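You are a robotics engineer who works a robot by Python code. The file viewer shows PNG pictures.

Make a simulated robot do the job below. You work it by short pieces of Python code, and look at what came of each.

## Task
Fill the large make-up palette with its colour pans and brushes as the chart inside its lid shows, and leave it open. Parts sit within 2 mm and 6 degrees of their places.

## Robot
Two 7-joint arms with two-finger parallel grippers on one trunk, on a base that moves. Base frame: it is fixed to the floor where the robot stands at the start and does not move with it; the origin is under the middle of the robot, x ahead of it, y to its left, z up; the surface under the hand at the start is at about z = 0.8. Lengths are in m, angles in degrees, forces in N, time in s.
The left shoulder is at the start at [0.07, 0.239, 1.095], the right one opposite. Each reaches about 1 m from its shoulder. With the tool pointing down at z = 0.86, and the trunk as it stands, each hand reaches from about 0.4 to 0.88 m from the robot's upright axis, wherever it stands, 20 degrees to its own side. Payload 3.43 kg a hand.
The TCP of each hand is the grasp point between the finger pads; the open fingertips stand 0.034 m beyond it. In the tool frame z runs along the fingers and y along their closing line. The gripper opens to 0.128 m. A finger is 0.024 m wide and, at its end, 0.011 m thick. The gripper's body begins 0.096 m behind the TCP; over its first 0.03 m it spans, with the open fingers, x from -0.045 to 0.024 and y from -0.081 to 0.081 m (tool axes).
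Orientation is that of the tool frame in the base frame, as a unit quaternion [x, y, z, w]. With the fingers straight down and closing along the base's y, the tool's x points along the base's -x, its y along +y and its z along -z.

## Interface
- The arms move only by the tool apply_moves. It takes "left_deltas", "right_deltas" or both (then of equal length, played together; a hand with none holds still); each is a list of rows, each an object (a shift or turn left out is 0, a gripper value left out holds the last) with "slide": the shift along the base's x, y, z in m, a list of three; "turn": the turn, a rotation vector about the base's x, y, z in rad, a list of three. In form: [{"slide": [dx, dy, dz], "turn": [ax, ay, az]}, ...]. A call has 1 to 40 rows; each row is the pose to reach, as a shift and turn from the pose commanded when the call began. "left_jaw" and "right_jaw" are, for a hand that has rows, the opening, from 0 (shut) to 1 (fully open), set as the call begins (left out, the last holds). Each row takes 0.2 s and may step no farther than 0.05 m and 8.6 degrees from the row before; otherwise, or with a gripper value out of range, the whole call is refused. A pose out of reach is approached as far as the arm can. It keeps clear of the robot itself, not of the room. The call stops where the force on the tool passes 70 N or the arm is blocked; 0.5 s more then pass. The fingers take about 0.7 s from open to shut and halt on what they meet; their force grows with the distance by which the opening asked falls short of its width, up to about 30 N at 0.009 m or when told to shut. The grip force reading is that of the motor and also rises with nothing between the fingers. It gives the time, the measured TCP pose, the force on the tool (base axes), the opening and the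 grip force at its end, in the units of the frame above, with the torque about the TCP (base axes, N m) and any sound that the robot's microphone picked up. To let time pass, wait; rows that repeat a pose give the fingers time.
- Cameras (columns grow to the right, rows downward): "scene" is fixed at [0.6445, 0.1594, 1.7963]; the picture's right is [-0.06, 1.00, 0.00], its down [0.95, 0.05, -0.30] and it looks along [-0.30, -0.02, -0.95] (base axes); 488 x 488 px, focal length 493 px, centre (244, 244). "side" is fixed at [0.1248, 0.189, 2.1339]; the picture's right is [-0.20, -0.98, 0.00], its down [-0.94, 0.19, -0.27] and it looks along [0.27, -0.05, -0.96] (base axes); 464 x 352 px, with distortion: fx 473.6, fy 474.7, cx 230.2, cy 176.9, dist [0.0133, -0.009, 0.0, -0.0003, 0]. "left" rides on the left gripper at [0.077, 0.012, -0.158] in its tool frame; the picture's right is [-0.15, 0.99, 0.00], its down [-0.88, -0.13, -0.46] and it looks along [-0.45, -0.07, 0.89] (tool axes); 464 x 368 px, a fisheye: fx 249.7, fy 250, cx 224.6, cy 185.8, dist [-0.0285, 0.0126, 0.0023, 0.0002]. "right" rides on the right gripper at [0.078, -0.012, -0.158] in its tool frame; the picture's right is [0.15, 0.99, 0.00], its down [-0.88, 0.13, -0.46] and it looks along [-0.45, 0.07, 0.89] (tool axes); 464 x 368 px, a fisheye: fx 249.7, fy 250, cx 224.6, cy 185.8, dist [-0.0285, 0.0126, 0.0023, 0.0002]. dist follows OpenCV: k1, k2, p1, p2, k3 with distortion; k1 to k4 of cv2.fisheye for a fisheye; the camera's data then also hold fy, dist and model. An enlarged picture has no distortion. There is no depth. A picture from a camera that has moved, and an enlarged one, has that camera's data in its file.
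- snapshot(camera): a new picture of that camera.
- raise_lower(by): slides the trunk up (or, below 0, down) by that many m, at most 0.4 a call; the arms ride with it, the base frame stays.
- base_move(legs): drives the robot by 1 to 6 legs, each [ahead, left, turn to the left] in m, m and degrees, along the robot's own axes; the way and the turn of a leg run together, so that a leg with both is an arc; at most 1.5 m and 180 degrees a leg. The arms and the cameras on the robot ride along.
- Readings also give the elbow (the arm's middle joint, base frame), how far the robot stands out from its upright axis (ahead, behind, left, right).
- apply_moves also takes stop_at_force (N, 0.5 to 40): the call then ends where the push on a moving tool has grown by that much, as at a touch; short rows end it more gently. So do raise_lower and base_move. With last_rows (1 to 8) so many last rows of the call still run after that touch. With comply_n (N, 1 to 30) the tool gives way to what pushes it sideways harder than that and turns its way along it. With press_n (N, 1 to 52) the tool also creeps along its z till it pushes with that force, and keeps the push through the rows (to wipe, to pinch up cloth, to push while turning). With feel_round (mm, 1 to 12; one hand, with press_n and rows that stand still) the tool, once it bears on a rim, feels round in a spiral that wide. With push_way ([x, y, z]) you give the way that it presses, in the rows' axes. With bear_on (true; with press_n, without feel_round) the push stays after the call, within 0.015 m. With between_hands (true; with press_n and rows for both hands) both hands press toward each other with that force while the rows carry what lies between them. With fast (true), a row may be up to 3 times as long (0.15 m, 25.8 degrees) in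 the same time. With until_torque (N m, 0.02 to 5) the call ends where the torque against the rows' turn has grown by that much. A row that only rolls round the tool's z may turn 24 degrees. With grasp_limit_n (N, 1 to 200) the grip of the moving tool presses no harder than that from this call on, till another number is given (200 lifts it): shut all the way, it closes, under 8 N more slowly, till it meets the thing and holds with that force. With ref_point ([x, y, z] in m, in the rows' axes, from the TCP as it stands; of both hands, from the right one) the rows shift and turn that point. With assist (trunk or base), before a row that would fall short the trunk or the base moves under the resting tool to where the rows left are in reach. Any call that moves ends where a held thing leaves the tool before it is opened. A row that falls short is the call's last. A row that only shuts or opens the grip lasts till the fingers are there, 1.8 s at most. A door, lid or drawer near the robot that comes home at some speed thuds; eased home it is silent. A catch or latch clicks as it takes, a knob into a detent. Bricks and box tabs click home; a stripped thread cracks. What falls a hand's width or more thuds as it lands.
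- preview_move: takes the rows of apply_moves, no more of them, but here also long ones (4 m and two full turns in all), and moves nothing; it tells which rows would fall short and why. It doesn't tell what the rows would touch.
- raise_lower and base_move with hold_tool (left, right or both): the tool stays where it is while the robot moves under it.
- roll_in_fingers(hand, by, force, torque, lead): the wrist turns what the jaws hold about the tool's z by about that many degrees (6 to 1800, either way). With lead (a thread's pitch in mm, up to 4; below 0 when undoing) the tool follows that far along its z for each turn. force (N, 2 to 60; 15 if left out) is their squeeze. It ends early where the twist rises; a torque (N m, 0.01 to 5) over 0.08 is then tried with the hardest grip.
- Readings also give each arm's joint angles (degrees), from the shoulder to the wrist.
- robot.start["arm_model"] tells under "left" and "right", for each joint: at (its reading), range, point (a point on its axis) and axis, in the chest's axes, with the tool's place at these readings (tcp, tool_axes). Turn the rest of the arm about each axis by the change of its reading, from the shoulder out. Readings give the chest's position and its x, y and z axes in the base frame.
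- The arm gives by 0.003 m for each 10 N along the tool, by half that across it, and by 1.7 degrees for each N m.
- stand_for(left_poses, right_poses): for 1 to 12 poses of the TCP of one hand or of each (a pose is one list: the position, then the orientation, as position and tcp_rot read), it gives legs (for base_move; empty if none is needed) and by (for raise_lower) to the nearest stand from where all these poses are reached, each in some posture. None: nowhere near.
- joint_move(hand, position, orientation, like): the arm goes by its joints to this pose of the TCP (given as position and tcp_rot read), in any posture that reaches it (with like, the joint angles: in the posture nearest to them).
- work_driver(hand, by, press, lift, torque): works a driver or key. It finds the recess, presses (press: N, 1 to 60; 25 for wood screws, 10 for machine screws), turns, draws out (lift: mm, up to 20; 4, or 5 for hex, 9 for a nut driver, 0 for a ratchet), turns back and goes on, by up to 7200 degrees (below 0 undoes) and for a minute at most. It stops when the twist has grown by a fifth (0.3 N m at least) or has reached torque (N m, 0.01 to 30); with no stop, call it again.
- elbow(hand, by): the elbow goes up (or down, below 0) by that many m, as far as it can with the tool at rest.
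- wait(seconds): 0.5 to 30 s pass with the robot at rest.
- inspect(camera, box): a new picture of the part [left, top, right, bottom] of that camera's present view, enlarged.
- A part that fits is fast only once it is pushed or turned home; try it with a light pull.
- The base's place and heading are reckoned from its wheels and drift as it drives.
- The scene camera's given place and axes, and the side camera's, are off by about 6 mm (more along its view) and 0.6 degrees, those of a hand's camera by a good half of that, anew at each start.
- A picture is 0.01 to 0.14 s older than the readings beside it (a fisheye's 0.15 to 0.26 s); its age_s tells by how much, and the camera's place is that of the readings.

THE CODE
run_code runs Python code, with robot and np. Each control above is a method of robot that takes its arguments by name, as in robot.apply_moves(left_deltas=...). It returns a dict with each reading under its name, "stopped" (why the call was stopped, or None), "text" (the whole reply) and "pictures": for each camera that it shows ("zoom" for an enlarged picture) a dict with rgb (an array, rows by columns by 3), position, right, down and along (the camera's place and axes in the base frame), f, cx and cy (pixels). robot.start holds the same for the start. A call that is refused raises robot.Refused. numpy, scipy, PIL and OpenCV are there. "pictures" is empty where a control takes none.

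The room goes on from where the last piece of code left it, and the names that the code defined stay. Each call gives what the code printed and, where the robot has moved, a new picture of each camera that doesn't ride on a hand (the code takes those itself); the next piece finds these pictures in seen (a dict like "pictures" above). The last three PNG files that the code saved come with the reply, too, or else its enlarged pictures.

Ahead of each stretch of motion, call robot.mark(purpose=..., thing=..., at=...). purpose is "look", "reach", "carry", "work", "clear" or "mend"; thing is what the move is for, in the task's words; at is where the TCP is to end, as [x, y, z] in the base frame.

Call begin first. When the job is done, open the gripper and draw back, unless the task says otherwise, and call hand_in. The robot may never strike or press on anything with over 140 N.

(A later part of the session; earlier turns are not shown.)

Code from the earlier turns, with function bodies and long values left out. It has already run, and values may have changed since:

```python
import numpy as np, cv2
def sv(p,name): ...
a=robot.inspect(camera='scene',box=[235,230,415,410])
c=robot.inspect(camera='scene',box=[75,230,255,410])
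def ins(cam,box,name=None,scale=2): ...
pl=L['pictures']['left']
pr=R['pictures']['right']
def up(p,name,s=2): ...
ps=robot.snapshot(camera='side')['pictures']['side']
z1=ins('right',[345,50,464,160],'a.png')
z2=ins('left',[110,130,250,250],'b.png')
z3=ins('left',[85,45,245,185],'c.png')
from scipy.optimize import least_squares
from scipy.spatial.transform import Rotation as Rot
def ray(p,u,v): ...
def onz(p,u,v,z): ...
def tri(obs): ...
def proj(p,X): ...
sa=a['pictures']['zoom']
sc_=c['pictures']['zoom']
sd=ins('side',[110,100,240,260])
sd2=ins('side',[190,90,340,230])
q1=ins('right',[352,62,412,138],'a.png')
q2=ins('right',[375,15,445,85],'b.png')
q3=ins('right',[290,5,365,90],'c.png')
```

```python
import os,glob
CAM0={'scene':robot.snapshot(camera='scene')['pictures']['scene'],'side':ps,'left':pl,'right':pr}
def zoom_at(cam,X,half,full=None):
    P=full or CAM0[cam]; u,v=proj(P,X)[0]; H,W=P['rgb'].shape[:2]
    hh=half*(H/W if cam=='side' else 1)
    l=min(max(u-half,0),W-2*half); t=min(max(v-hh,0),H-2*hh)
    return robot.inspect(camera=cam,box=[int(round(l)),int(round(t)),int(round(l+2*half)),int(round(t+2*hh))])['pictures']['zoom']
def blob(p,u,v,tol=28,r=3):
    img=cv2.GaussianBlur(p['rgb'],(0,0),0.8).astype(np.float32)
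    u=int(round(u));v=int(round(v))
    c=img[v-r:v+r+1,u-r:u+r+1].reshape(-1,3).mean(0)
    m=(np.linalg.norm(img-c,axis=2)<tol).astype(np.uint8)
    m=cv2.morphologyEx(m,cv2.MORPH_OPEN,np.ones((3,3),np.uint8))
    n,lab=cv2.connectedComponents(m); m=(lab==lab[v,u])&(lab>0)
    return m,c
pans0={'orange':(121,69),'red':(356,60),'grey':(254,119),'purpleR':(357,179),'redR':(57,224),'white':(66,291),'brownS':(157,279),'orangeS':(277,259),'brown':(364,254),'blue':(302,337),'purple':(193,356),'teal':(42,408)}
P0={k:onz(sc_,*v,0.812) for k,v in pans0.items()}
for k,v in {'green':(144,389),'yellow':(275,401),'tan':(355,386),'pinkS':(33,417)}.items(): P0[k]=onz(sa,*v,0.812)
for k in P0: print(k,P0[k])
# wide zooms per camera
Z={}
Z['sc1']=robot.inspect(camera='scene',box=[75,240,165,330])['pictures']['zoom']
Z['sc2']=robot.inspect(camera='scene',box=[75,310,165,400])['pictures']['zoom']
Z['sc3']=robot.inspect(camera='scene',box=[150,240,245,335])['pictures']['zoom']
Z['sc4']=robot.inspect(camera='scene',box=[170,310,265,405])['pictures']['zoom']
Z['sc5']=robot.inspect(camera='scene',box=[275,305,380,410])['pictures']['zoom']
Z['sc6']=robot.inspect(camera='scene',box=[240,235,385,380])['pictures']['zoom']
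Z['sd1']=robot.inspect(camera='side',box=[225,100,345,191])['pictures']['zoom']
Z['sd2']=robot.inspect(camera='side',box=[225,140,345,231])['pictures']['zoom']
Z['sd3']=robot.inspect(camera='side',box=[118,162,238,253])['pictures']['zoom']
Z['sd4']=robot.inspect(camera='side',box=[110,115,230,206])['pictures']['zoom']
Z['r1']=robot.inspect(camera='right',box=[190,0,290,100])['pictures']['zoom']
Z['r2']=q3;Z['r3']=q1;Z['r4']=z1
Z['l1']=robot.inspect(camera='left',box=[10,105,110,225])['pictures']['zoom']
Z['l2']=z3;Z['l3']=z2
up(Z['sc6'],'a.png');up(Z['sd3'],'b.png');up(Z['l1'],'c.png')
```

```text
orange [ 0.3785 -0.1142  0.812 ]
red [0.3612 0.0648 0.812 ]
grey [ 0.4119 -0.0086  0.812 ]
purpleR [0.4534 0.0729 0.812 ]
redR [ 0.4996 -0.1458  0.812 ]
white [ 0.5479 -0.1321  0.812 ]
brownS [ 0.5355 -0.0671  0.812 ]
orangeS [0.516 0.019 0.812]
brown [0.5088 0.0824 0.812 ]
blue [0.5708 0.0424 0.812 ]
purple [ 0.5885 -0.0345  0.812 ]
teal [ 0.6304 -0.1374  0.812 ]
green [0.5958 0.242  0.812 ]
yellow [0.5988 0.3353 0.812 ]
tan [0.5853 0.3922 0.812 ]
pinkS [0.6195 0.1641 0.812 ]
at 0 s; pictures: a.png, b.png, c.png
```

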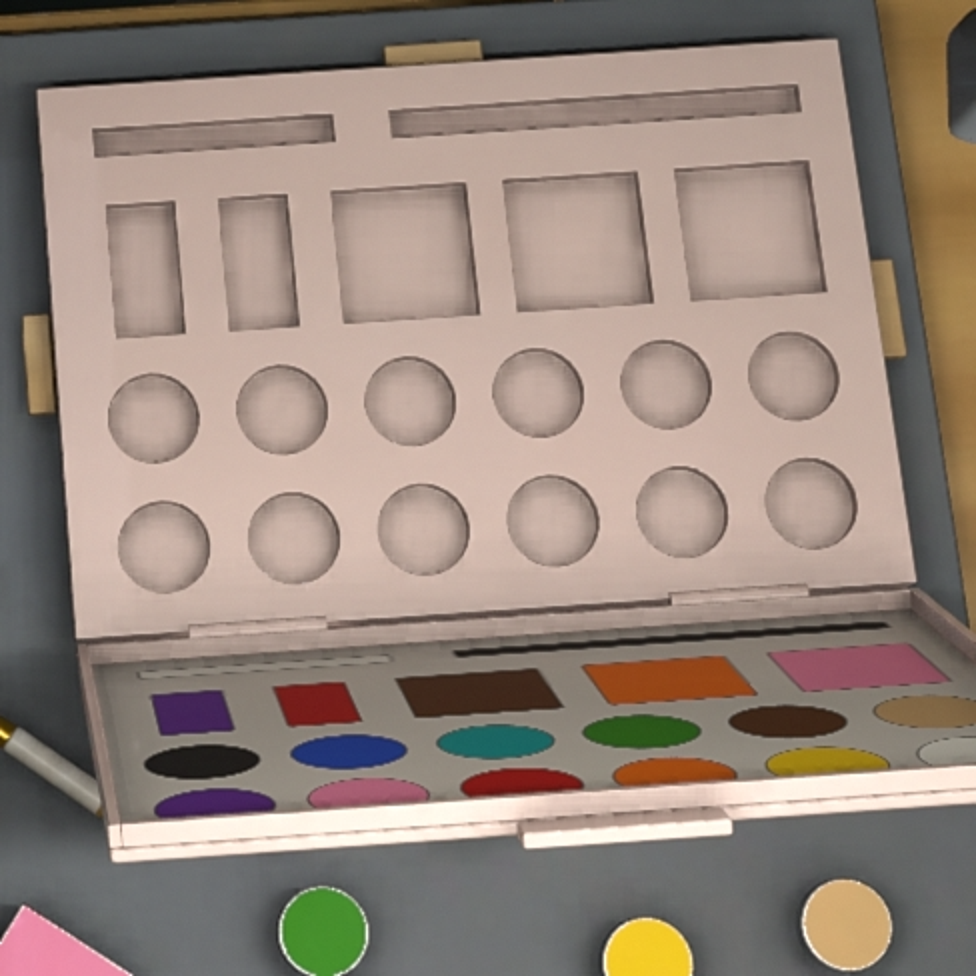

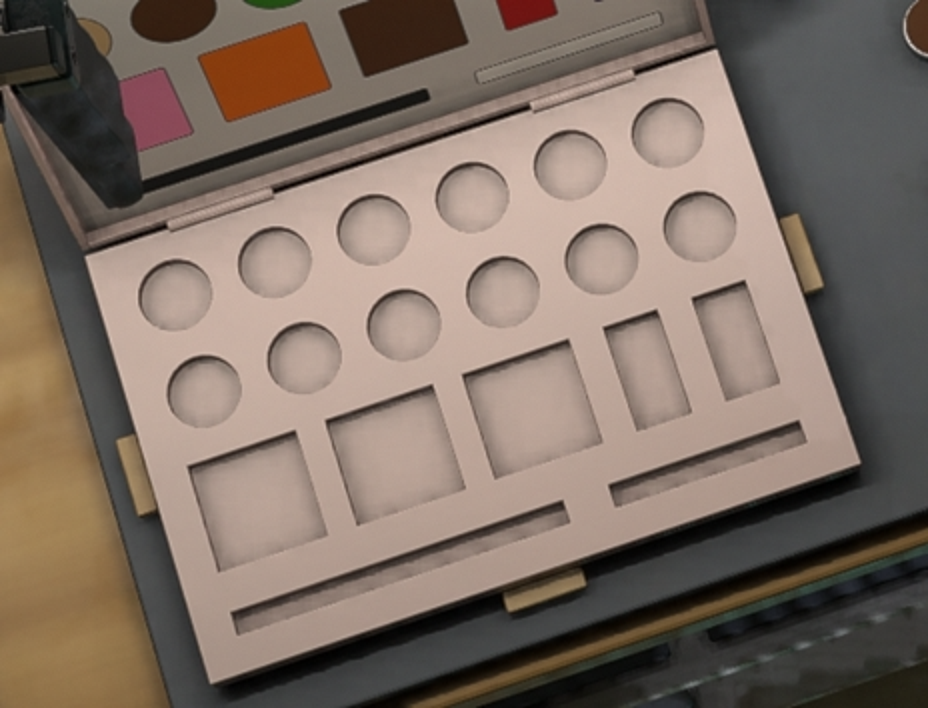

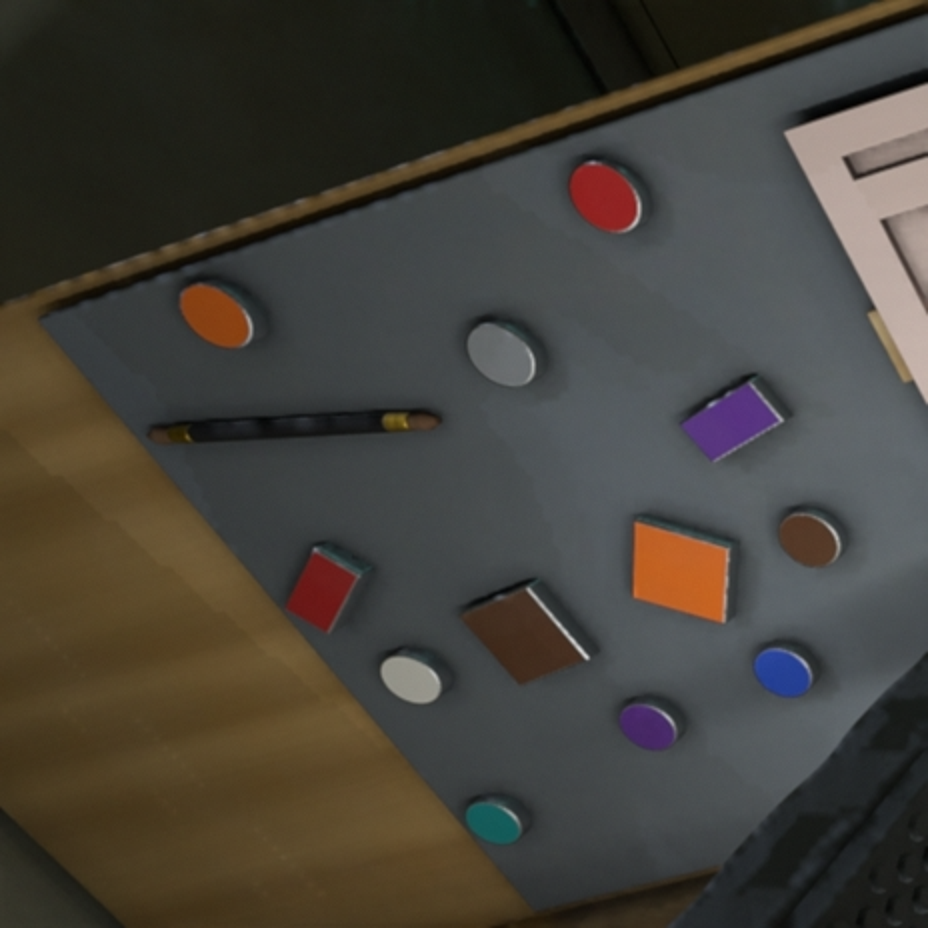

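```python
OBS=[] # (camkey, name, origin-independent camera coords x,y, weight)
def add(cam,name,p,u,v,sig=0.5):
    OBS.append((cam,name,(u-p['cx'])/p['f'],(v-p['cy'])/p['f'],sig/p['f']))
camof=lambda k:{'sc':'scene','sd':'side'}.get(k[:2]) or {'r':'right','l':'left'}[k[0]]
def findblob(p,X,rad=0.008):
    u,v=proj(p,X)[0]; H,W=p['rgb'].shape[:2]
    if not(10<u<W-10 and 10<v<H-10): return None
    return u,v
# seeds by hand for side / left / right
seeds={'side':(sd2,{'teal':(650,118),'purple':(497,214),'blue':(378,267),'white':(674,246),'brownS':(572,288),'redR':(716,317),'orangeS':(438,347),'brown':(333,378),'purpleR':(371,466),'grey':(523,506),'orange':(716,522),'red':(419,617)}),
'left':(Z['l1'],{'red':(605,196),'orange':(216,315),'grey':(502,353),'purpleR':(732,421),'brown':(809,538),'orangeS':(682,571),'brownS':(526,635),'redR':(323,590),'white':(411,678),'blue':(783,671),'purple':(648,726),'teal':(494,821)}),
'right':(pr,{'redR':(424,28),'white':(432,85),'brownS':(512,82),'orangeS':(616,84),'purpleR':(683,38),'brown':(684,97),'blue':(630,150),'purple':(542,151),'teal':(411,178),'pinkS':(731,235),'green':(795,231),'yellow':(849,258)})}
def cen(p,X,z=0.812):
    s=findblob(p,X)
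    if s is None: return None
    m,c=blob(p,*s,tol=22)
    if m.sum()<60 or m[0].any() or m[-1].any() or m[:,0].any() or m[:,-1].any(): return None
    cs,_=cv2.findContours(m.astype(np.uint8),cv2.RETR_EXTERNAL,cv2.CHAIN_APPROX_NONE)
    pts=max(cs,key=len)[:,0]+0.5
    W=np.array([onz(p,u,v,z)[:2] for u,v in pts])
    M=cv2.moments(((W-W.mean(0))*1000).astype(np.float32)); C=W.mean(0)+np.array([M['m10'],M['m01']])/M['m00']/1000
    return np.r_[C,z],M['m00']
for k,p in Z.items():
    cam=camof(k)
    if cam=='scene': S=P0
    else:
        sp,dd=seeds[cam]; S={n:onz(sp,u/2,v/2,0.812) for n,(u,v) in dd.items()}
    for n,X in S.items():
        if k in('l2','l3','sd3','sd4','sc6'): continue
        r=cen(p,X)
        if r is None: continue
        exp={'S':1300,'R':650}.get(n[-1],440)
        ok=0.75<r[1]/exp<1.3
        print(k,n,r[0][:2],round(r[1]),ok)
        if ok: add(cam,n,p,*proj(p,r[0])[0],sig=0.5)
```

```text
sc1 orange [ 0.3796 -0.1137] 431 True
sc1 redR [ 0.5    -0.1458] 626 True
sc2 white [ 0.5481 -0.1318] 457 True
sc2 brownS [ 0.5354 -0.0676] 1383 True
sc2 purple [ 0.5894 -0.0343] 426 True
sc2 teal [ 0.6304 -0.1376] 426 True
sc3 red [0.3611 0.0649] 430 True
sc3 grey [ 0.4121 -0.0081] 464 True
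sc3 purpleR [0.4535 0.0727] 645 True
sc3 brown [0.5094 0.0825] 427 True
sc4 brown [0.5094 0.0826] 425 True
sc4 blue [0.571  0.0423] 422 True
sc4 pinkS [0.6197 0.1631] 1406 True
sc5 green [0.5958 0.242 ] 407 True
sc5 yellow [0.5993 0.3351] 399 True
sc5 tan [0.5852 0.3922] 425 True
sd1 teal [ 0.6469 -0.1356] 381 True
sd1 purple [ 0.6053 -0.0335] 389 True
sd1 blue [0.5862 0.0424] 371 True
sd1 white [ 0.5649 -0.1302] 422 True
sd1 brownS [ 0.5521 -0.067 ] 1266 True
sd1 redR [ 0.5176 -0.1447] 542 True
sd1 orangeS [0.5315 0.0188] 1234 True
sd1 brown [0.5247 0.0818] 365 True
sd1 purpleR [0.4693 0.0715] 557 True
sd2 redR [ 0.5173 -0.1445] 539 True
sd2 orangeS [0.5313 0.0188] 1235 True
sd2 brown [0.5243 0.0817] 365 True
sd2 purpleR [0.4691 0.0715] 559 True
sd2 grey [ 0.4286 -0.0091] 416 True
sd2 orange [ 0.3977 -0.1135] 373 True
sd2 red [0.3775 0.063 ] 368 True
r1 redR [ 0.5064 -0.1409] 644 True
r1 white [ 0.5544 -0.1271] 454 True
r1 brownS [ 0.5417 -0.0631] 1384 True
r1 purple [ 0.5956 -0.03  ] 417 True
r1 teal [ 0.6366 -0.1329] 414 True
r2 orangeS [0.5222 0.023 ] 1370 True
r2 purpleR [0.46   0.0766] 658 True
r2 brown [0.5156 0.0866] 445 True
r2 blue [0.5773 0.0462] 418 True
r3 pinkS [0.6256 0.1661] 1405 True
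r3 green [0.6019 0.245 ] 428 True
r4 purpleR [0.4599 0.0769] 607 True
r4 brown [0.5153 0.0868] 411 True
r4 pinkS [0.6256 0.1663] 1286 True
r4 green [0.602  0.2454] 362 True
r4 yellow [0.6053 0.338 ] 320 False
l1 red [0.3752 0.0601] 387 True
l1 orange [ 0.3957 -0.1184] 390 True
l1 grey [ 0.4275 -0.0123] 424 True
l1 purpleR [0.4679 0.0684] 592 True
l1 brown [0.5242 0.078 ] 409 True
l1 orangeS [0.5311 0.0151] 1240 True
l1 brownS [ 0.5517 -0.0725] 1380 True
l1 redR [ 0.5167 -0.1499] 580 True
l1 white [ 0.565 -0.135] 399 True
l1 blue [0.5864 0.0387] 371 True
l1 purple [ 0.6058 -0.0382] 415 True
l1 teal [ 0.6478 -0.1412] 374 True
at 0 s; pictures: none, as the robot has not moved
```

```python
def addc(cam,p,D,sig=0.6):
    for n,cs in D.items():
        for c_,(u,v) in cs.items(): add(cam,'T_'+n+'_'+c_,p,u/2,v/2,sig)
addc('scene',Z['sc6'],{'tray':dict(fr=(38,90),fl=(837,39),br=(76,638),bl=(916,582)),'short':dict(fr=(92,129),fl=(333,114),br=(95,157),bl=(336,141)),'long':dict(fr=(389,110),fl=(798,85),br=(392,137),bl=(802,111)),
'R1':dict(fr=(106,205),fl=(175,201),br=(116,338),bl=(186,334)),'R2':dict(fr=(218,198),fl=(287,194),br=(230,331),bl=(299,326)),'S1':dict(fr=(331,191),fl=(466,183),br=(344,323),bl=(480,314)),'S2':dict(fr=(502,180),fl=(637,171),br=(517,312),bl=(654,303)),'S3':dict(fr=(674,169),fl=(808,161),br=(691,300),bl=(827,291))})
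addc('side',Z['sd3'],{'tray':dict(br=(717,50),bl=(86,256),fl=(210,684),fr=(860,463)),'S3':dict(bl=(188,466),br=(296,431),fr=(328,535),fl=(219,571)),'S2':dict(bl=(326,420),br=(433,385),fr=(466,488),fl=(357,524)),'S1':dict(bl=(462,375),br=(570,339),fr=(603,442),fl=(496,478)),'R2':dict(bl=(603,327),br=(658,309),fr=(692,412),fl=(637,430)),'R1':dict(bl=(692,298),br=(746,280),fr=(780,383),fl=(726,401)),'long':dict(bl=(231,612),br=(564,501),fr=(571,522),fl=(237,635)),'short':dict(bl=(609,486),br=(800,421),fr=(807,442),fl=(616,506))})
addc('left',z3,{'tray':dict(fr=(130,433),fl=(709,239),bl=(830,661),br=(322,799)),'short':dict(fr=(183,455),fl=(347,402),bl=(355,423),br=(193,476)),'long':dict(fr=(386,389),fl=(686,291),bl=(692,314),br=(395,410)),'R1':dict(fr=(218,513),fl=(263,499),bl=(307,594),br=(265,607)),'R2':dict(fr=(292,490),fl=(337,476),bl=(380,573),br=(338,585)),'S1':dict(fr=(368,465),fl=(460,436),bl=(499,535),br=(411,562)),'S2':dict(fr=(486,427),fl=(581,397),bl=(617,500),br=(526,527)),'S3':dict(fr=(608,388),fl=(706,357),bl=(737,463),br=(643,491))})
addc('right',z1,{'R1':dict(fr=(383,37),fl=(434,39),bl=(386,178),br=(334,177)),'R2':dict(fr=(469,41),fl=(521,42),bl=(464,180),br=(415,179)),'S1':dict(fr=(555,43),fl=(659,46),bl=(590,184),br=(496,181)),'S2':dict(fr=(686,47),fl=(790,51),bl=(715,187),br=(621,185)),'S3':dict(fr=(819,52),fl=(920,55),bl=(839,191),br=(744,188)),'tray':dict(br=(210,423),bl=(723,439))})
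addc('right',q2,{'tray':dict(fr=(305,462),fl=(803,478))})
for n,L_ in {'black':[('scene',Z['sc6'],202,761),('right',z1,410,542),('side',sd,550,201)],'blue':[('scene',Z['sc6'],348,751),('right',z1,507,545),('side',sd,491,221)],'teal':[('scene',Z['sc6'],495,741),('right',z1,605,547),('side',sd,430,240),('left',z2,361,500)],'green':[('scene',Z['sc6'],642,731),('right',z1,702,549),('side',sd,371,260),('left',z2,482,469)],'brown':[('scene',Z['sc6'],787,721),('right',z1,801,552),('side',sd,310,279),('left',z2,605,437)]}.items():
    for cam,p,u,v in L_: add(cam,'L_'+n,p,u/2,v/2,0.8)
cams=['scene','side','left','right']
names=sorted({o[1] for o in OBS})
def camRt(cam,d):
    P=CAM0[cam]; R0=np.c_[P['right'],P['down'],P['along']]; U,_,Vt=np.linalg.svd(R0); R0=U@Vt
    return Rot.from_rotvec(d[3:]).as_matrix()@R0, P['position']+d[:3]
def init(n):
    o=[o for o in OBS if o[1]==n][0]; R_,t=camRt(o[0],np.zeros(6)); d=R_@[o[2],o[3],1]; z=0.92 if n[:2]=='L_' else 0.815
    return t+d*(z-t[2])/d[2]
X0=np.array([init(n) for n in names]); idx={n:i for i,n in enumerate(names)}
def res(v):
    D=v[:24].reshape(4,6); zp,zt=v[24:26]; X=v[26:].reshape(-1,3); r=[]
    RT={c:camRt(c,D[i]) for i,c in enumerate(cams)}
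    for cam,n,x,y,s in OBS:
        R_,t=RT[cam]; q=R_.T@(X[idx[n]]-t); r+= [(q[0]/q[2]-x)/s,(q[1]/q[2]-y)/s]
    for i,c in enumerate(cams):
        k=1 if i<2 else 0.55
        r+=list(D[i,:3]/(0.0045*k))+list(D[i,3:]/(np.radians(0.4)*k))
    for n in names:
        if n[:2]=='T_': r.append((X[idx[n],2]-zt)/0.0001)
        elif n[:2]!='L_': r.append((X[idx[n],2]-zp)/0.0002)
    return np.array(r)
sol=least_squares(res,np.r_[np.zeros(24),0.812,0.818,X0.ravel()],x_scale=0.001,loss='soft_l1')
v=sol.x; D=v[:24].reshape(4,6); print('rms',np.sqrt(np.mean(res(v)**2)))
for i,c in enumerate(cams): print(c,D[i,:3]*1000,np.degrees(D[i,3:]))
print('zp,zt',v[24:26]); XB={n:v[26:].reshape(-1,3)[idx[n]] for n in names}
cov=np.linalg.inv(sol.jac.T@sol.jac); print('sd z',np.sqrt(np.diag(cov)[24:29]))
for n in names: print(n,XB[n])
```

```text
rms 0.4749581673428718
scene [ 4.021  -2.3254 -6.2446] [ 0.2643 -0.0874  0.2704]
side [-2.1408 -0.8132  1.5617] [ 0.2181  0.1234 -0.1839]
left [ 0.1216  0.416  -1.0429] [ 0.0156  0.2873 -0.2461]
right [-0.451   0.4647  2.1408] [ 0.115  -0.2502  0.257 ]
zp,zt [0.819  0.8221]
sd z [0.0034 0.0034 0.0019 0.0018 0.0031]
L_black [0.5656 0.2012 0.9177]
L_blue [0.5607 0.2388 0.9173]
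L_brown [0.5459 0.3524 0.9173]
L_green [0.5508 0.3147 0.9169]
L_teal [0.5558 0.2768 0.9172]
T_R1_bl [0.4317 0.1955 0.8221]
T_R1_br [0.4344 0.1748 0.8221]
T_R1_fl [0.3914 0.1903 0.8221]
T_R1_fr [0.3939 0.1698 0.8221]
T_R2_bl [0.4274 0.2291 0.8221]
T_R2_br [0.4301 0.2087 0.8221]
T_R2_fl [0.3871 0.2239 0.8221]
T_R2_fr [0.3898 0.2034 0.8221]
T_S1_bl [0.4204 0.2828 0.822 ]
T_S1_br [0.4256 0.2424 0.8221]
T_S1_fl [0.3801 0.2777 0.8221]
T_S1_fr [0.3853 0.2372 0.8221]
T_S2_bl [0.4137 0.3345 0.8221]
T_S2_br [0.4188 0.2942 0.8221]
T_S2_fl [0.3733 0.3295 0.8221]
T_S2_fr [0.3786 0.2887 0.8221]
T_S3_bl [0.4069 0.3863 0.8221]
T_S3_br [0.412  0.3459 0.8221]
T_S3_fl [0.3667 0.3811 0.8221]
T_S3_fr [0.3718 0.3407 0.8221]
T_long_bl [0.3511 0.3791 0.8221]
T_long_br [0.367  0.255  0.8221]
T_long_fl [0.3429 0.3782 0.8221]
T_long_fr [0.3589 0.2539 0.8221]
T_short_bl [0.3693 0.2379 0.8221]
T_short_br [0.3789 0.1655 0.8221]
T_short_fl [0.3612 0.2369 0.8221]
T_short_fr [0.3705 0.1644 0.8221]
T_tray_bl [0.4925 0.4115 0.8221]
T_tray_br [0.5235 0.1683 0.8221]
T_tray_fl [0.3274 0.3902 0.8221]
T_tray_fr [0.3591 0.1469 0.8221]
blue [0.5782 0.0458 0.819 ]
brown [0.5171 0.0852 0.8192]
brownS [ 0.5436 -0.0626  0.8191]
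green [0.6016 0.2429 0.819 ]
grey [ 0.4217 -0.0046  0.819 ]
orange [ 0.3904 -0.1086  0.819 ]
orangeS [0.5238 0.0225 0.819 ]
pinkS [0.6255 0.165  0.819 ]
purple [ 0.5966 -0.0296  0.8191]
purpleR [0.4621 0.0751 0.819 ]
red [0.371 0.067 0.819]
redR [ 0.5091 -0.1397  0.819 ]
tan [0.5904 0.3912 0.819 ]
teal [ 0.6376 -0.1311  0.819 ]
white [ 0.5564 -0.1257  0.819 ]
yellow [0.6046 0.3349 0.819 ]
at 0 s; pictures: none, as the robot has not moved
```

```python
DC={c:D[i].copy() for i,c in enumerate(cams)}
# hand camera corrections in camera frame
HC={}
for c in('left','right'):
    R0,t0=camRt(c,np.zeros(6)); HC[c]=np.r_[R0.T@DC[c][:3],R0.T@DC[c][3:]]
def fix(p,cam):
    q=dict(p); R0=np.c_[p['right'],p['down'],p['along']]; U,_,Vt=np.linalg.svd(R0); R0=U@Vt
    d=np.r_[R0@HC[cam][:3],R0@HC[cam][3:]] if cam in HC else DC[cam]
    R_=Rot.from_rotvec(d[3:]).as_matrix()@R0
    q['position']=np.array(p['position'])+d[:3]; q['right'],q['down'],q['along']=R_.T
    return q
def drop(p,top,bot,z):
    X=onz(p,top[0]/2,top[1]/2,z); o,d=ray(p,bot[0]/2,bot[1]/2)
    t=np.dot(X[:2]-o[:2],d[:2])/np.dot(d[:2],d[:2]); return X,(z-(o+t*d)[2])*1000
f1=fix(q1,'right'); fz1=fix(z1,'right')
print('pinkS h',drop(f1,(31,745),(17,741),0.819),drop(f1,(183,591),(167,588),0.819))
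print('green h',drop(f1,(492,690),(466,688),0.819))
print('purpleR h',drop(fix(q3,'right'),(476,319),(457,327),0.819))
print('tray h',drop(f1,(428,188),(390,190),0.8221))
print('well d',drop(f1,(709,12),(686,15),0.8221))
print('black',[onz(f1,u/2,v/2,0.819) for u,v in[(516,470),(560,513),(650,442),(577,380)]])
print('pink sliver',onz(f1,756/2,525/2,0.811),onz(f1,778/2,542/2,0.811))
print('brush',onz(f1,194/2,262/2,0.814),onz(f1,386/2,524/2,0.814))
fs=fix(sa,'scene'); fsd=fix(sd,'side')
print('lid top R outer',tri([(fs,58,359),(fz1,452/2,636/2)]))
print('lid top R inner',tri([(fs,58,346),(fz1,474/2,613/2)]))
print('lid top L outer',tri([(fs,465,331),(fix(z2,'left'),853/2,564/2)]))
print('latch',tri([(fs,225,353),(fix(z2,'left'),325/2,722/2),(fz1,772/2,665/2)]),tri([(fs,308,349),(fix(z2,'left'),499/2,684/2)]))
fr=fix(pr,'right'); fps=fix(ps,'side'); fl=fix(pl,'left')
print('riser top corner',tri([(fr,640/2,286/2),(fps,476/2,205/2)]),'bottom',tri([(fr,610/2,258/2),(fps,479/2,226/2)]))
print('riser top back',tri([(fr,603/2,491/2),(fps,433/2,88/2)]))
print('table back edge',onz(fps,150/2,186/2,0.808),onz(fps,430/2,122/2,0.808))
print('table front edge',onz(fps,10/2,610/2,0.808),onz(fps,820/2,352/2,0.808))
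ins('side',[0,0,240,182],'a.png'); ins('scene',[150,300,338,488],'b.png')
```

```text
pinkS h (array([0.6332, 0.1381, 0.819 ]), np.float64(5.703865462614921)) (array([0.5988, 0.1565, 0.819 ]), np.float64(5.697119107602289))
green h (array([0.6075, 0.231 , 0.819 ]), np.float64(7.095026031162299))
purpleR h (array([0.4779, 0.0598, 0.819 ]), np.float64(8.469219229137792))
tray h (array([0.5242, 0.1679, 0.8221]), np.float64(10.514217167991946))
well d (array([0.4907, 0.2046, 0.8221]), np.float64(5.091449980430429))
black [array([0.5668, 0.2131, 0.819 ]), array([0.5729, 0.2263, 0.819 ]), array([0.5579, 0.2371, 0.819 ]), array([0.5498, 0.2163, 0.819 ])]
pink sliver [0.5684 0.2748 0.811 ] [0.5707 0.2814 0.811 ]
brush [0.5414 0.1342 0.814 ] [0.5801 0.1956 0.814 ]
lid top R outer (array([0.5949, 0.1775, 0.9742]), [0.0, 0.0])
lid top R inner (array([0.5875, 0.177 , 0.9767]), [0.1, 0.1])
lid top L outer (array([0.5636, 0.4199, 0.9744]), [0.1, 0.1])
latch (array([0.5866, 0.2752, 0.9837]), [0.5, 0.5, 0.9]) (array([0.5807, 0.3239, 0.9838]), [0.1, 0.1])
riser top corner (array([0.6805, 0.0552, 0.8826]), [1.4, 1.4]) bottom (array([0.6767, 0.0505, 0.8147]), [1.2, 1.2])
riser top back (array([0.8731, 0.081 , 0.8912]), [1.3, 1.3])
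table back edge [0.8461 0.5303 0.808 ] [0.8673 0.0895 0.808 ]
table front edge [0.2603 0.7854 0.808 ] [ 0.3878 -0.3945  0.808 ]
at 0 s; pictures: a.png, b.png
```

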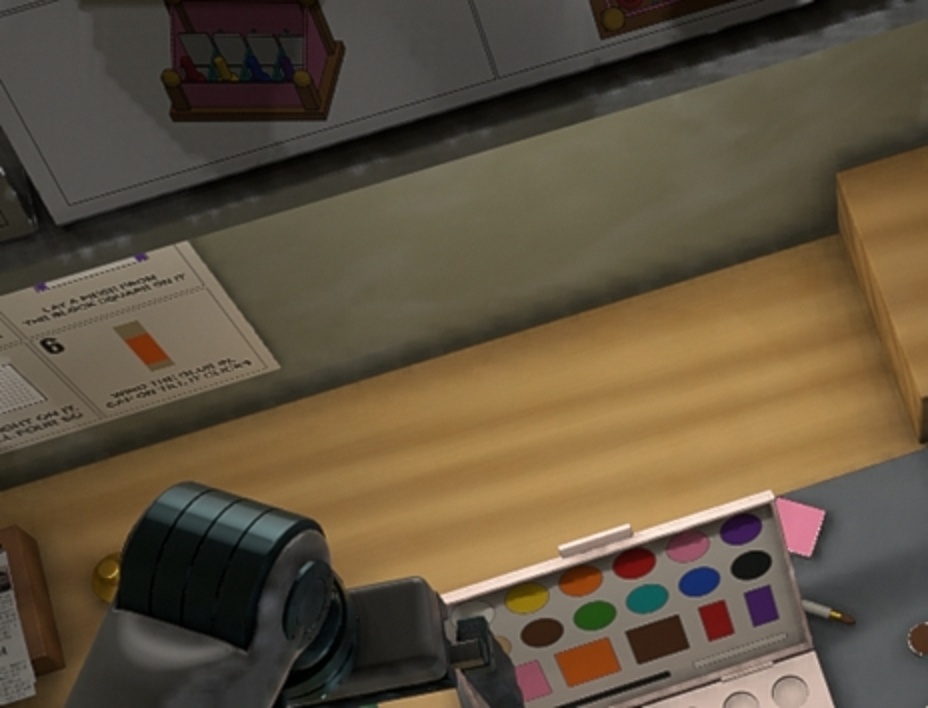

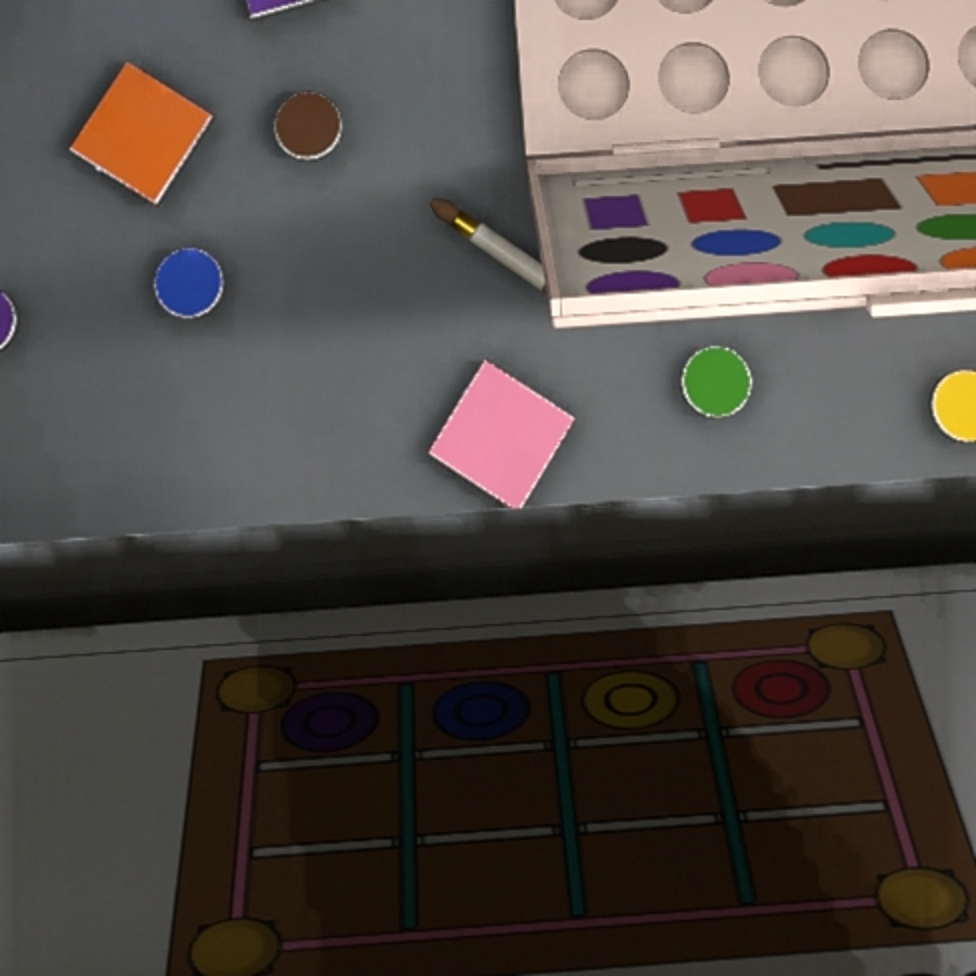

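```python
fsc=fix(CAM0['scene'],'scene')
o1,a1=ray(fsc,150,405);_,a2=ray(fsc,338,392.1); n1=np.cross(a1,a2)
for uv in [(190/3.867,240/3.867),(900/3.867,33/3.867),(60/3.867,226/3.867),(800/3.867,8/3.867)]:
    o,d=ray(fps,*uv); t=np.dot(o1-o,n1)/np.dot(d,n1); print(o+t*d)
ins('scene',[0,300,188,488],'a.png'); ins('side',[200,0,440,182],'b.png')
pp=robot.inspect(camera='right',box=[330,150,464,330])['pictures']['zoom']; up(pp,'c.png')
```

```text
[0.6161 0.4272 1.3599]
[0.6608 0.0763 1.3572]
[0.6102 0.4717 1.3983]
[0.6543 0.1252 1.399 ]
at 0 s; pictures: a.png, b.png, c.png
```

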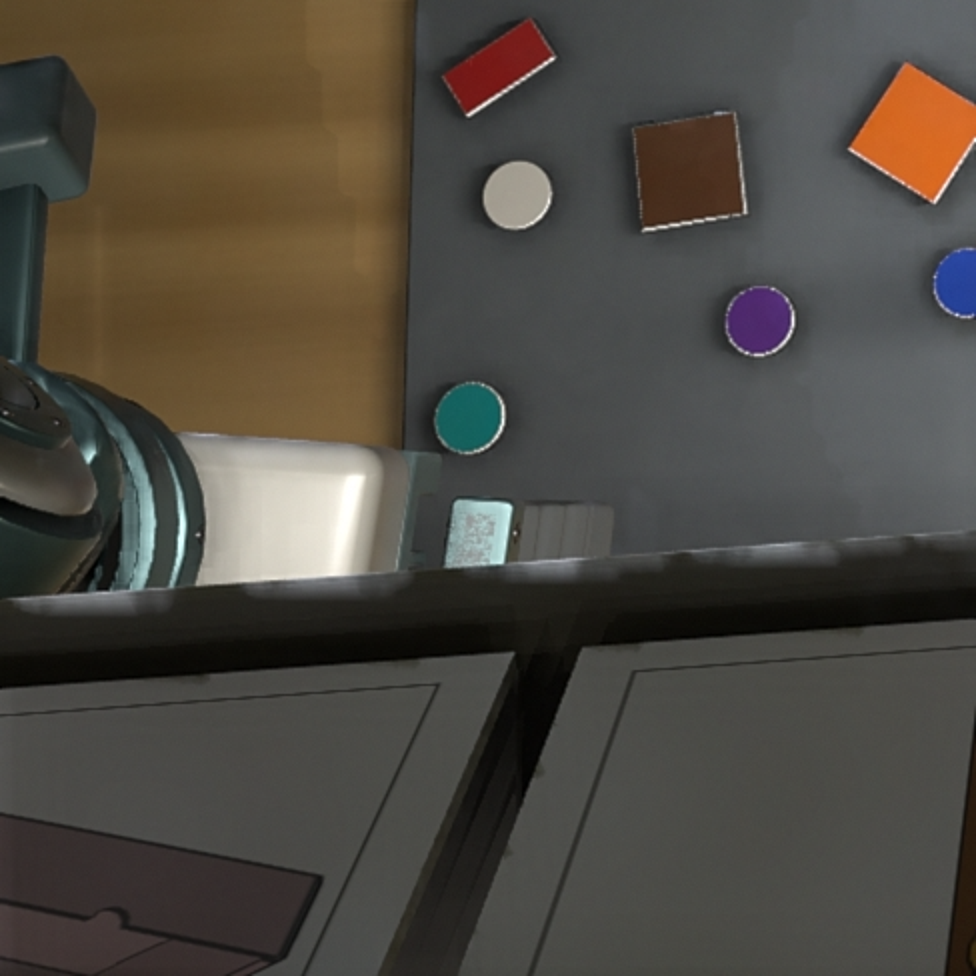

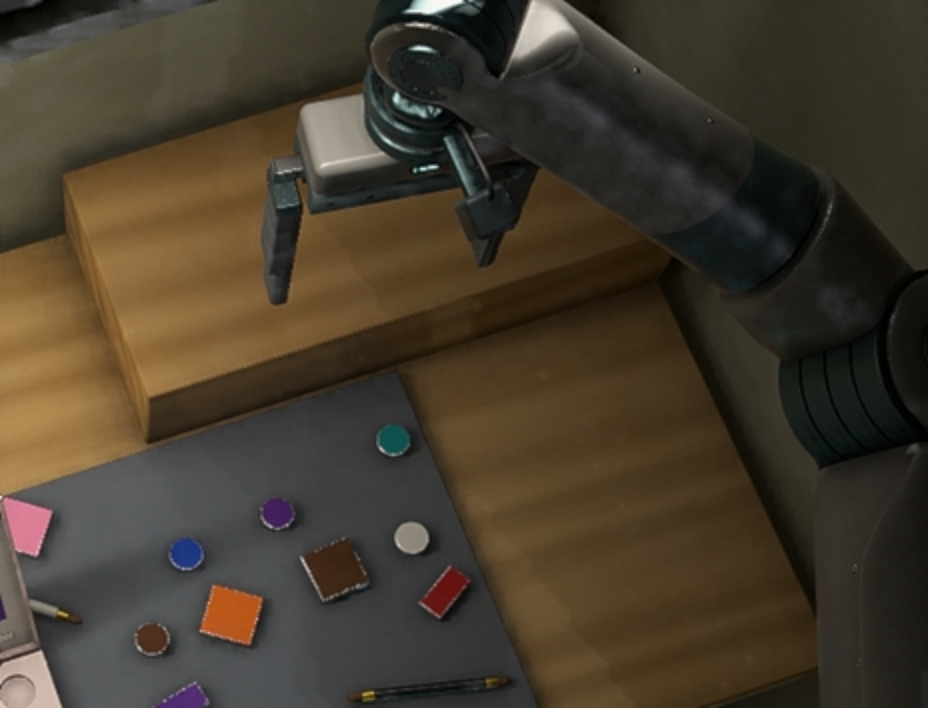

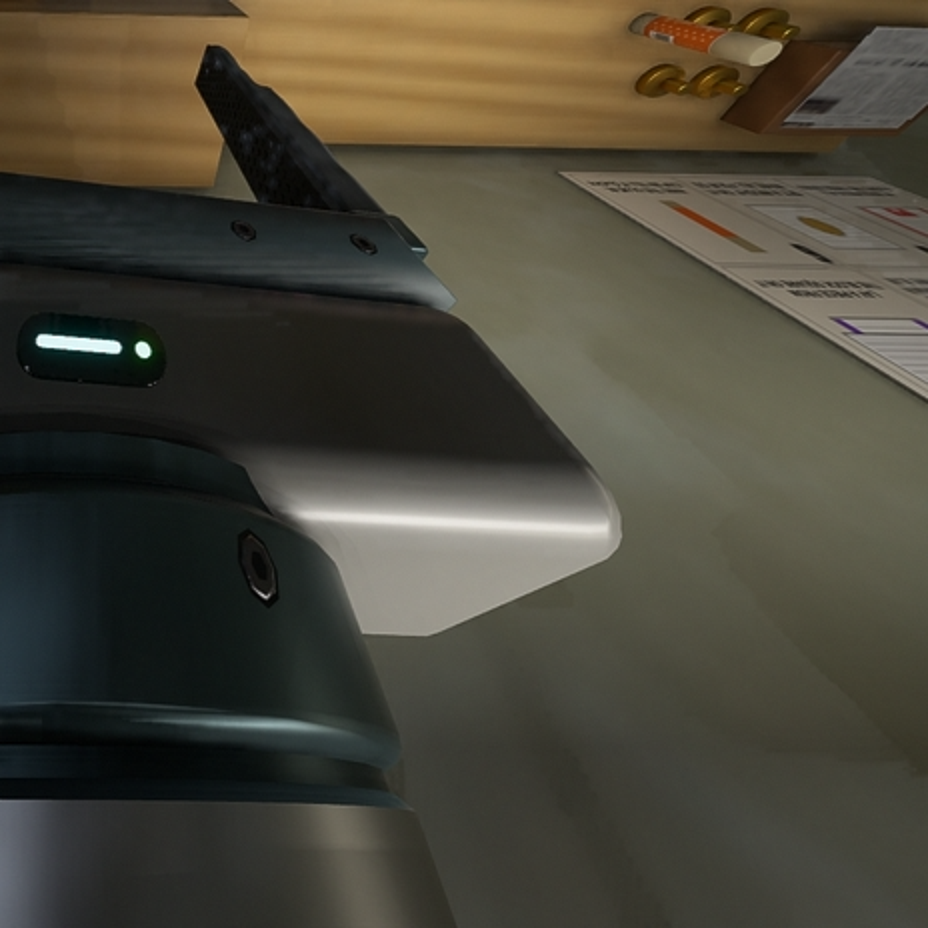

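```python
print('table right edge',onz(fps,371.2,73.4,0.81),onz(fps,410.7,160.3,0.81))
print('riser right top',onz(fr,115/2,288/2,0.886),onz(fr,157/2,260/2,0.81),onz(fr,148/2,20/2,0.81))
g1=ins('left',[118,152,178,212],'a.png'); g2=ins('left',[285,128,345,188],'b.png')
st=robot.start
def Rq(q): return Rot.from_quat(q).as_matrix()
RL=Rq(st['left_tcp_rot']); tL=np.array(st['left_position'])
for g,s in((g1,-1),(g2,1)):
    print(s,[ (2*proj(g,tL+RL@[x,s*y,0.034])[0]).round(0) for x,y in[(0.012,0.064),(-0.012,0.064),(0.012,0.075)]], [ (2*proj(fix(g,'left'),tL+RL@[x,s*y,0.034])[0]).round(0) for x,y in[(0.012,0.064),(-0.012,0.064),(0.012,0.075)]])
ins('scene',[370,150,488,268],'c.png')
```

```text
table right edge [ 0.7268 -0.375   0.81  ] [ 0.4328 -0.41    0.81  ]
riser right top [ 0.7361 -0.3736  0.886 ] [ 0.733  -0.3742  0.81  ] [ 0.4963 -0.3992  0.81  ]
-1 [array([463., 173.]), array([574., 525.]), array([286., 198.])] [array([458., 200.]), array([571., 553.]), array([282., 226.])]
1 [array([186., 254.]), array([189., 611.]), array([367., 229.])] [array([189., 271.]), array([194., 629.]), array([370., 245.])]
at 0 s; pictures: a.png, b.png, c.png
```

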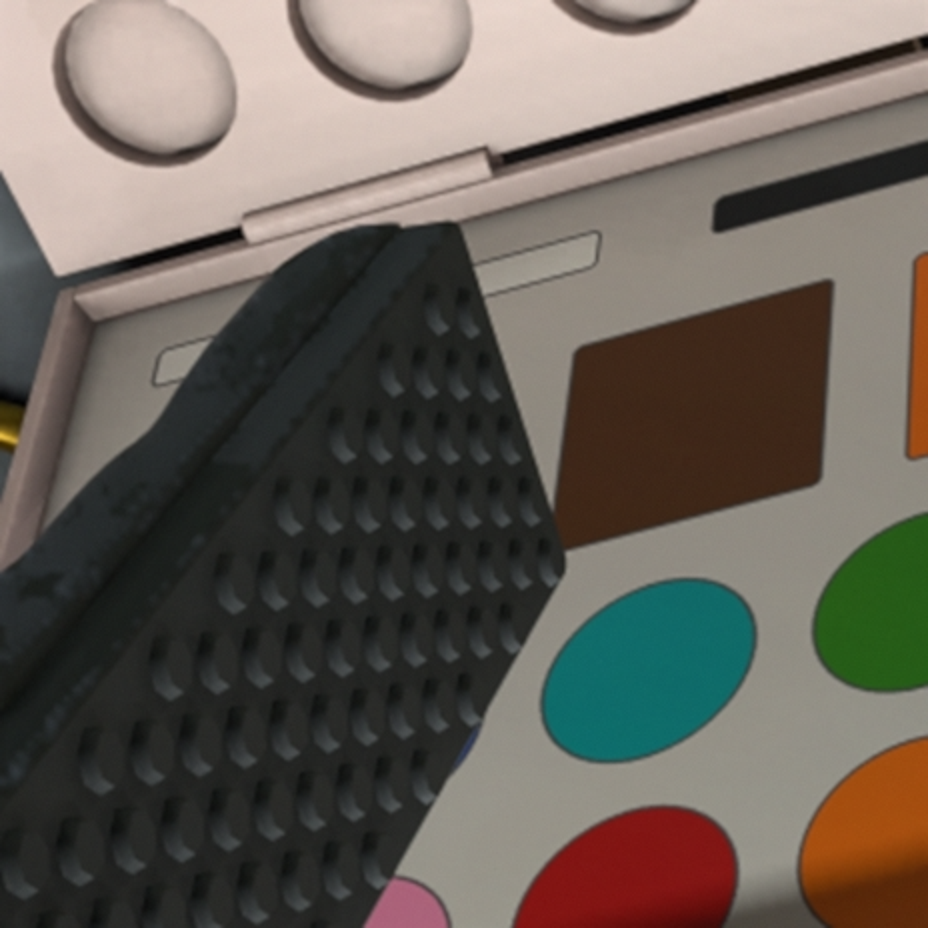

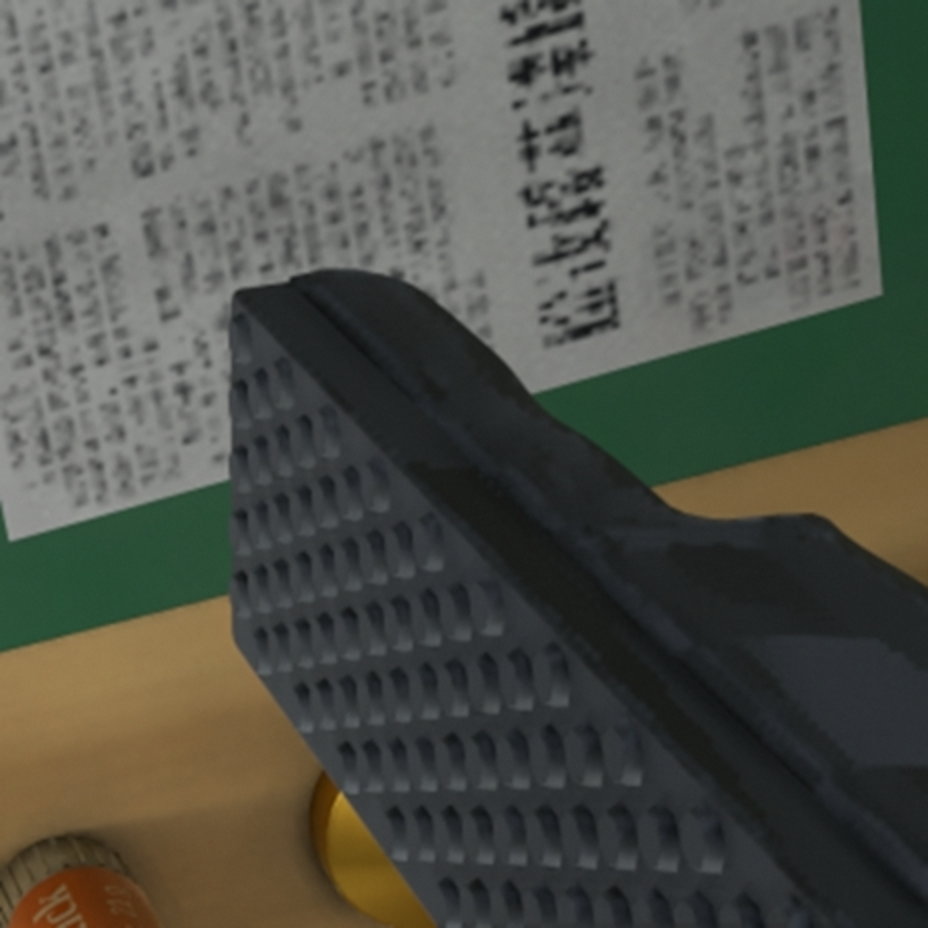

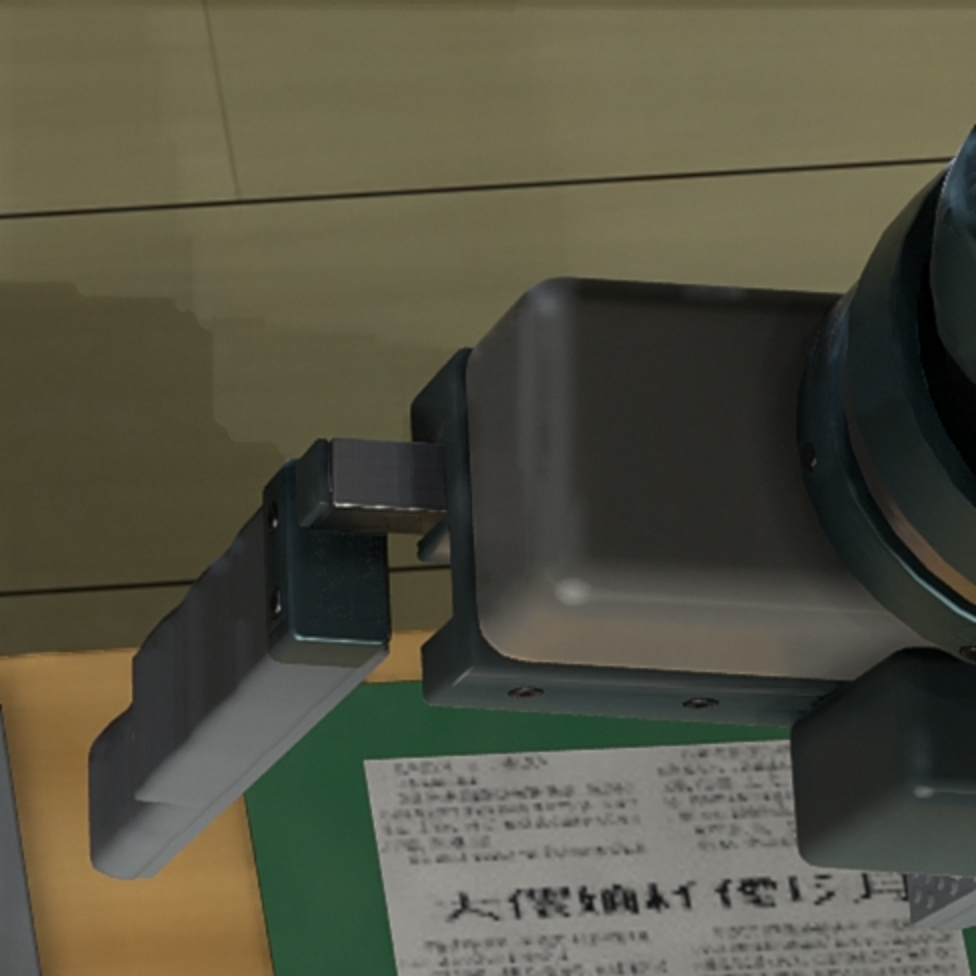

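```python
AM=robot.start['arm_model']
def fk(hand,q):
    m=AM[hand]; R_=np.eye(3); t=np.zeros(3); pts=[]
    for i in range(7):
        p=np.array(m['point'][i]); a_=np.array(m['axis'][i]); a_=a_/np.linalg.norm(a_)
        pts.append(R_@p+t)
        Ri=Rot.from_rotvec(a_*np.radians(q[i]-m['at'][i])).as_matrix()
        t=t+R_@(p-Ri@p); R_=R_@Ri
    return R_@np.array(m['tcp'])+t, R_@np.array(m['tool_axes']).T, np.array(pts)
YAW=np.degrees(np.arctan2(0.5235-0.4925+0.3591-0.3274,0.4115-0.1683+0.3902-0.1469)); print(YAW)
def Rtool(psi,th=0): return Rot.from_euler('ZY',[psi,th],degrees=True).as_matrix()@np.diag([-1.,1,-1])
def uv2w(u,v,z=0): c,s=np.cos(np.radians(YAW)),np.sin(np.radians(YAW)); return np.array([c*u-s*v,s*u+c*v,z])
def w2uv(X): c,s=np.cos(np.radians(YAW)),np.sin(np.radians(YAW)); X=np.asarray(X); return np.stack([c*X[...,0]+s*X[...,1],-s*X[...,0]+c*X[...,1],X[...,2]],-1)
for n in names:
    if n[:2]!='L_' and (n[:2]!='T_' or n[-2:] in('fr','bl')): print(n,w2uv(XB[n])[:2]*1000)
f6=fix(Z['sc6'],'scene')
for uv in [(153,418),(282,409),(410,401),(537,392),(665,384),(793,376),(164,547),(293,538),(423,529),(553,520),(681,512),(810,503),(108,418),(199,418)]:
    print(w2uv(onz(f6,uv[0]/2,uv[1]/2,0.8221))[:2]*1000)
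# right wrist housing, camera housing
print(robot.preview_move(right_deltas=[{'slide':[-0.05,0.12,-0.1]}])['text'])
ins('side',[270,0,350,80],'a.png'); ins('side',[30,120,150,220],'b.png')
```

```text
7.3437844138052295
T_R1_bl [453.1855 138.7267]
T_R1_fr [412.3763 118.0197]
T_R2_bl [453.2179 172.565 ]
T_R2_fr [412.5607 151.8754]
T_S1_bl [453.0584 226.7184]
T_S1_fr [412.4352 186.0018]
T_S2_bl [453.0647 278.899 ]
T_S2_fr [412.3634 237.9667]
T_S3_bl [452.9364 331.0741]
T_S3_fr [412.3031 290.3411]
T_long_bl [396.7312 331.1408]
T_long_fr [388.3902 205.9004]
T_short_bl [396.671  188.7871]
T_short_fr [388.4433 115.6507]
T_tray_bl [541.0993 345.1525]
T_tray_fr [374.9849  99.8368]
blue [579.2696 -28.5156]
brown [523.7669  18.3743]
brownS [ 531.1206 -131.6113]
green [627.7484 163.964 ]
grey [417.6916 -58.497 ]
orange [ 373.2658 -157.6395]
orangeS [522.3909 -44.6416]
pinkS [641.4542  83.6514]
purple [ 587.9423 -105.6148]
purpleR [467.9441  15.4384]
red [376.5153  19.0635]
redR [ 487.0906 -203.6096]
tan [635.5339 312.5364]
teal [ 615.5849 -211.5056]
white [ 535.7818 -195.7657]
yellow [642.4164 254.8312]
[477.9982 126.9758]
[477.8254 165.2602]
[477.9317 203.2945]
[477.7195 241.1351]
[477.8259 279.3095]
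[477.9325 317.5527]
[516.2586 127.2065]
[516.1252 165.0515]
[516.0109 203.2627]
[515.8963 241.5489]
[516.0355 279.2878]
[515.9014 317.4273]
[477.1217 113.7081]
[478.8943 140.5401]
every row is in reach
at 0 s; pictures: scene, side, a.png, b.png
```

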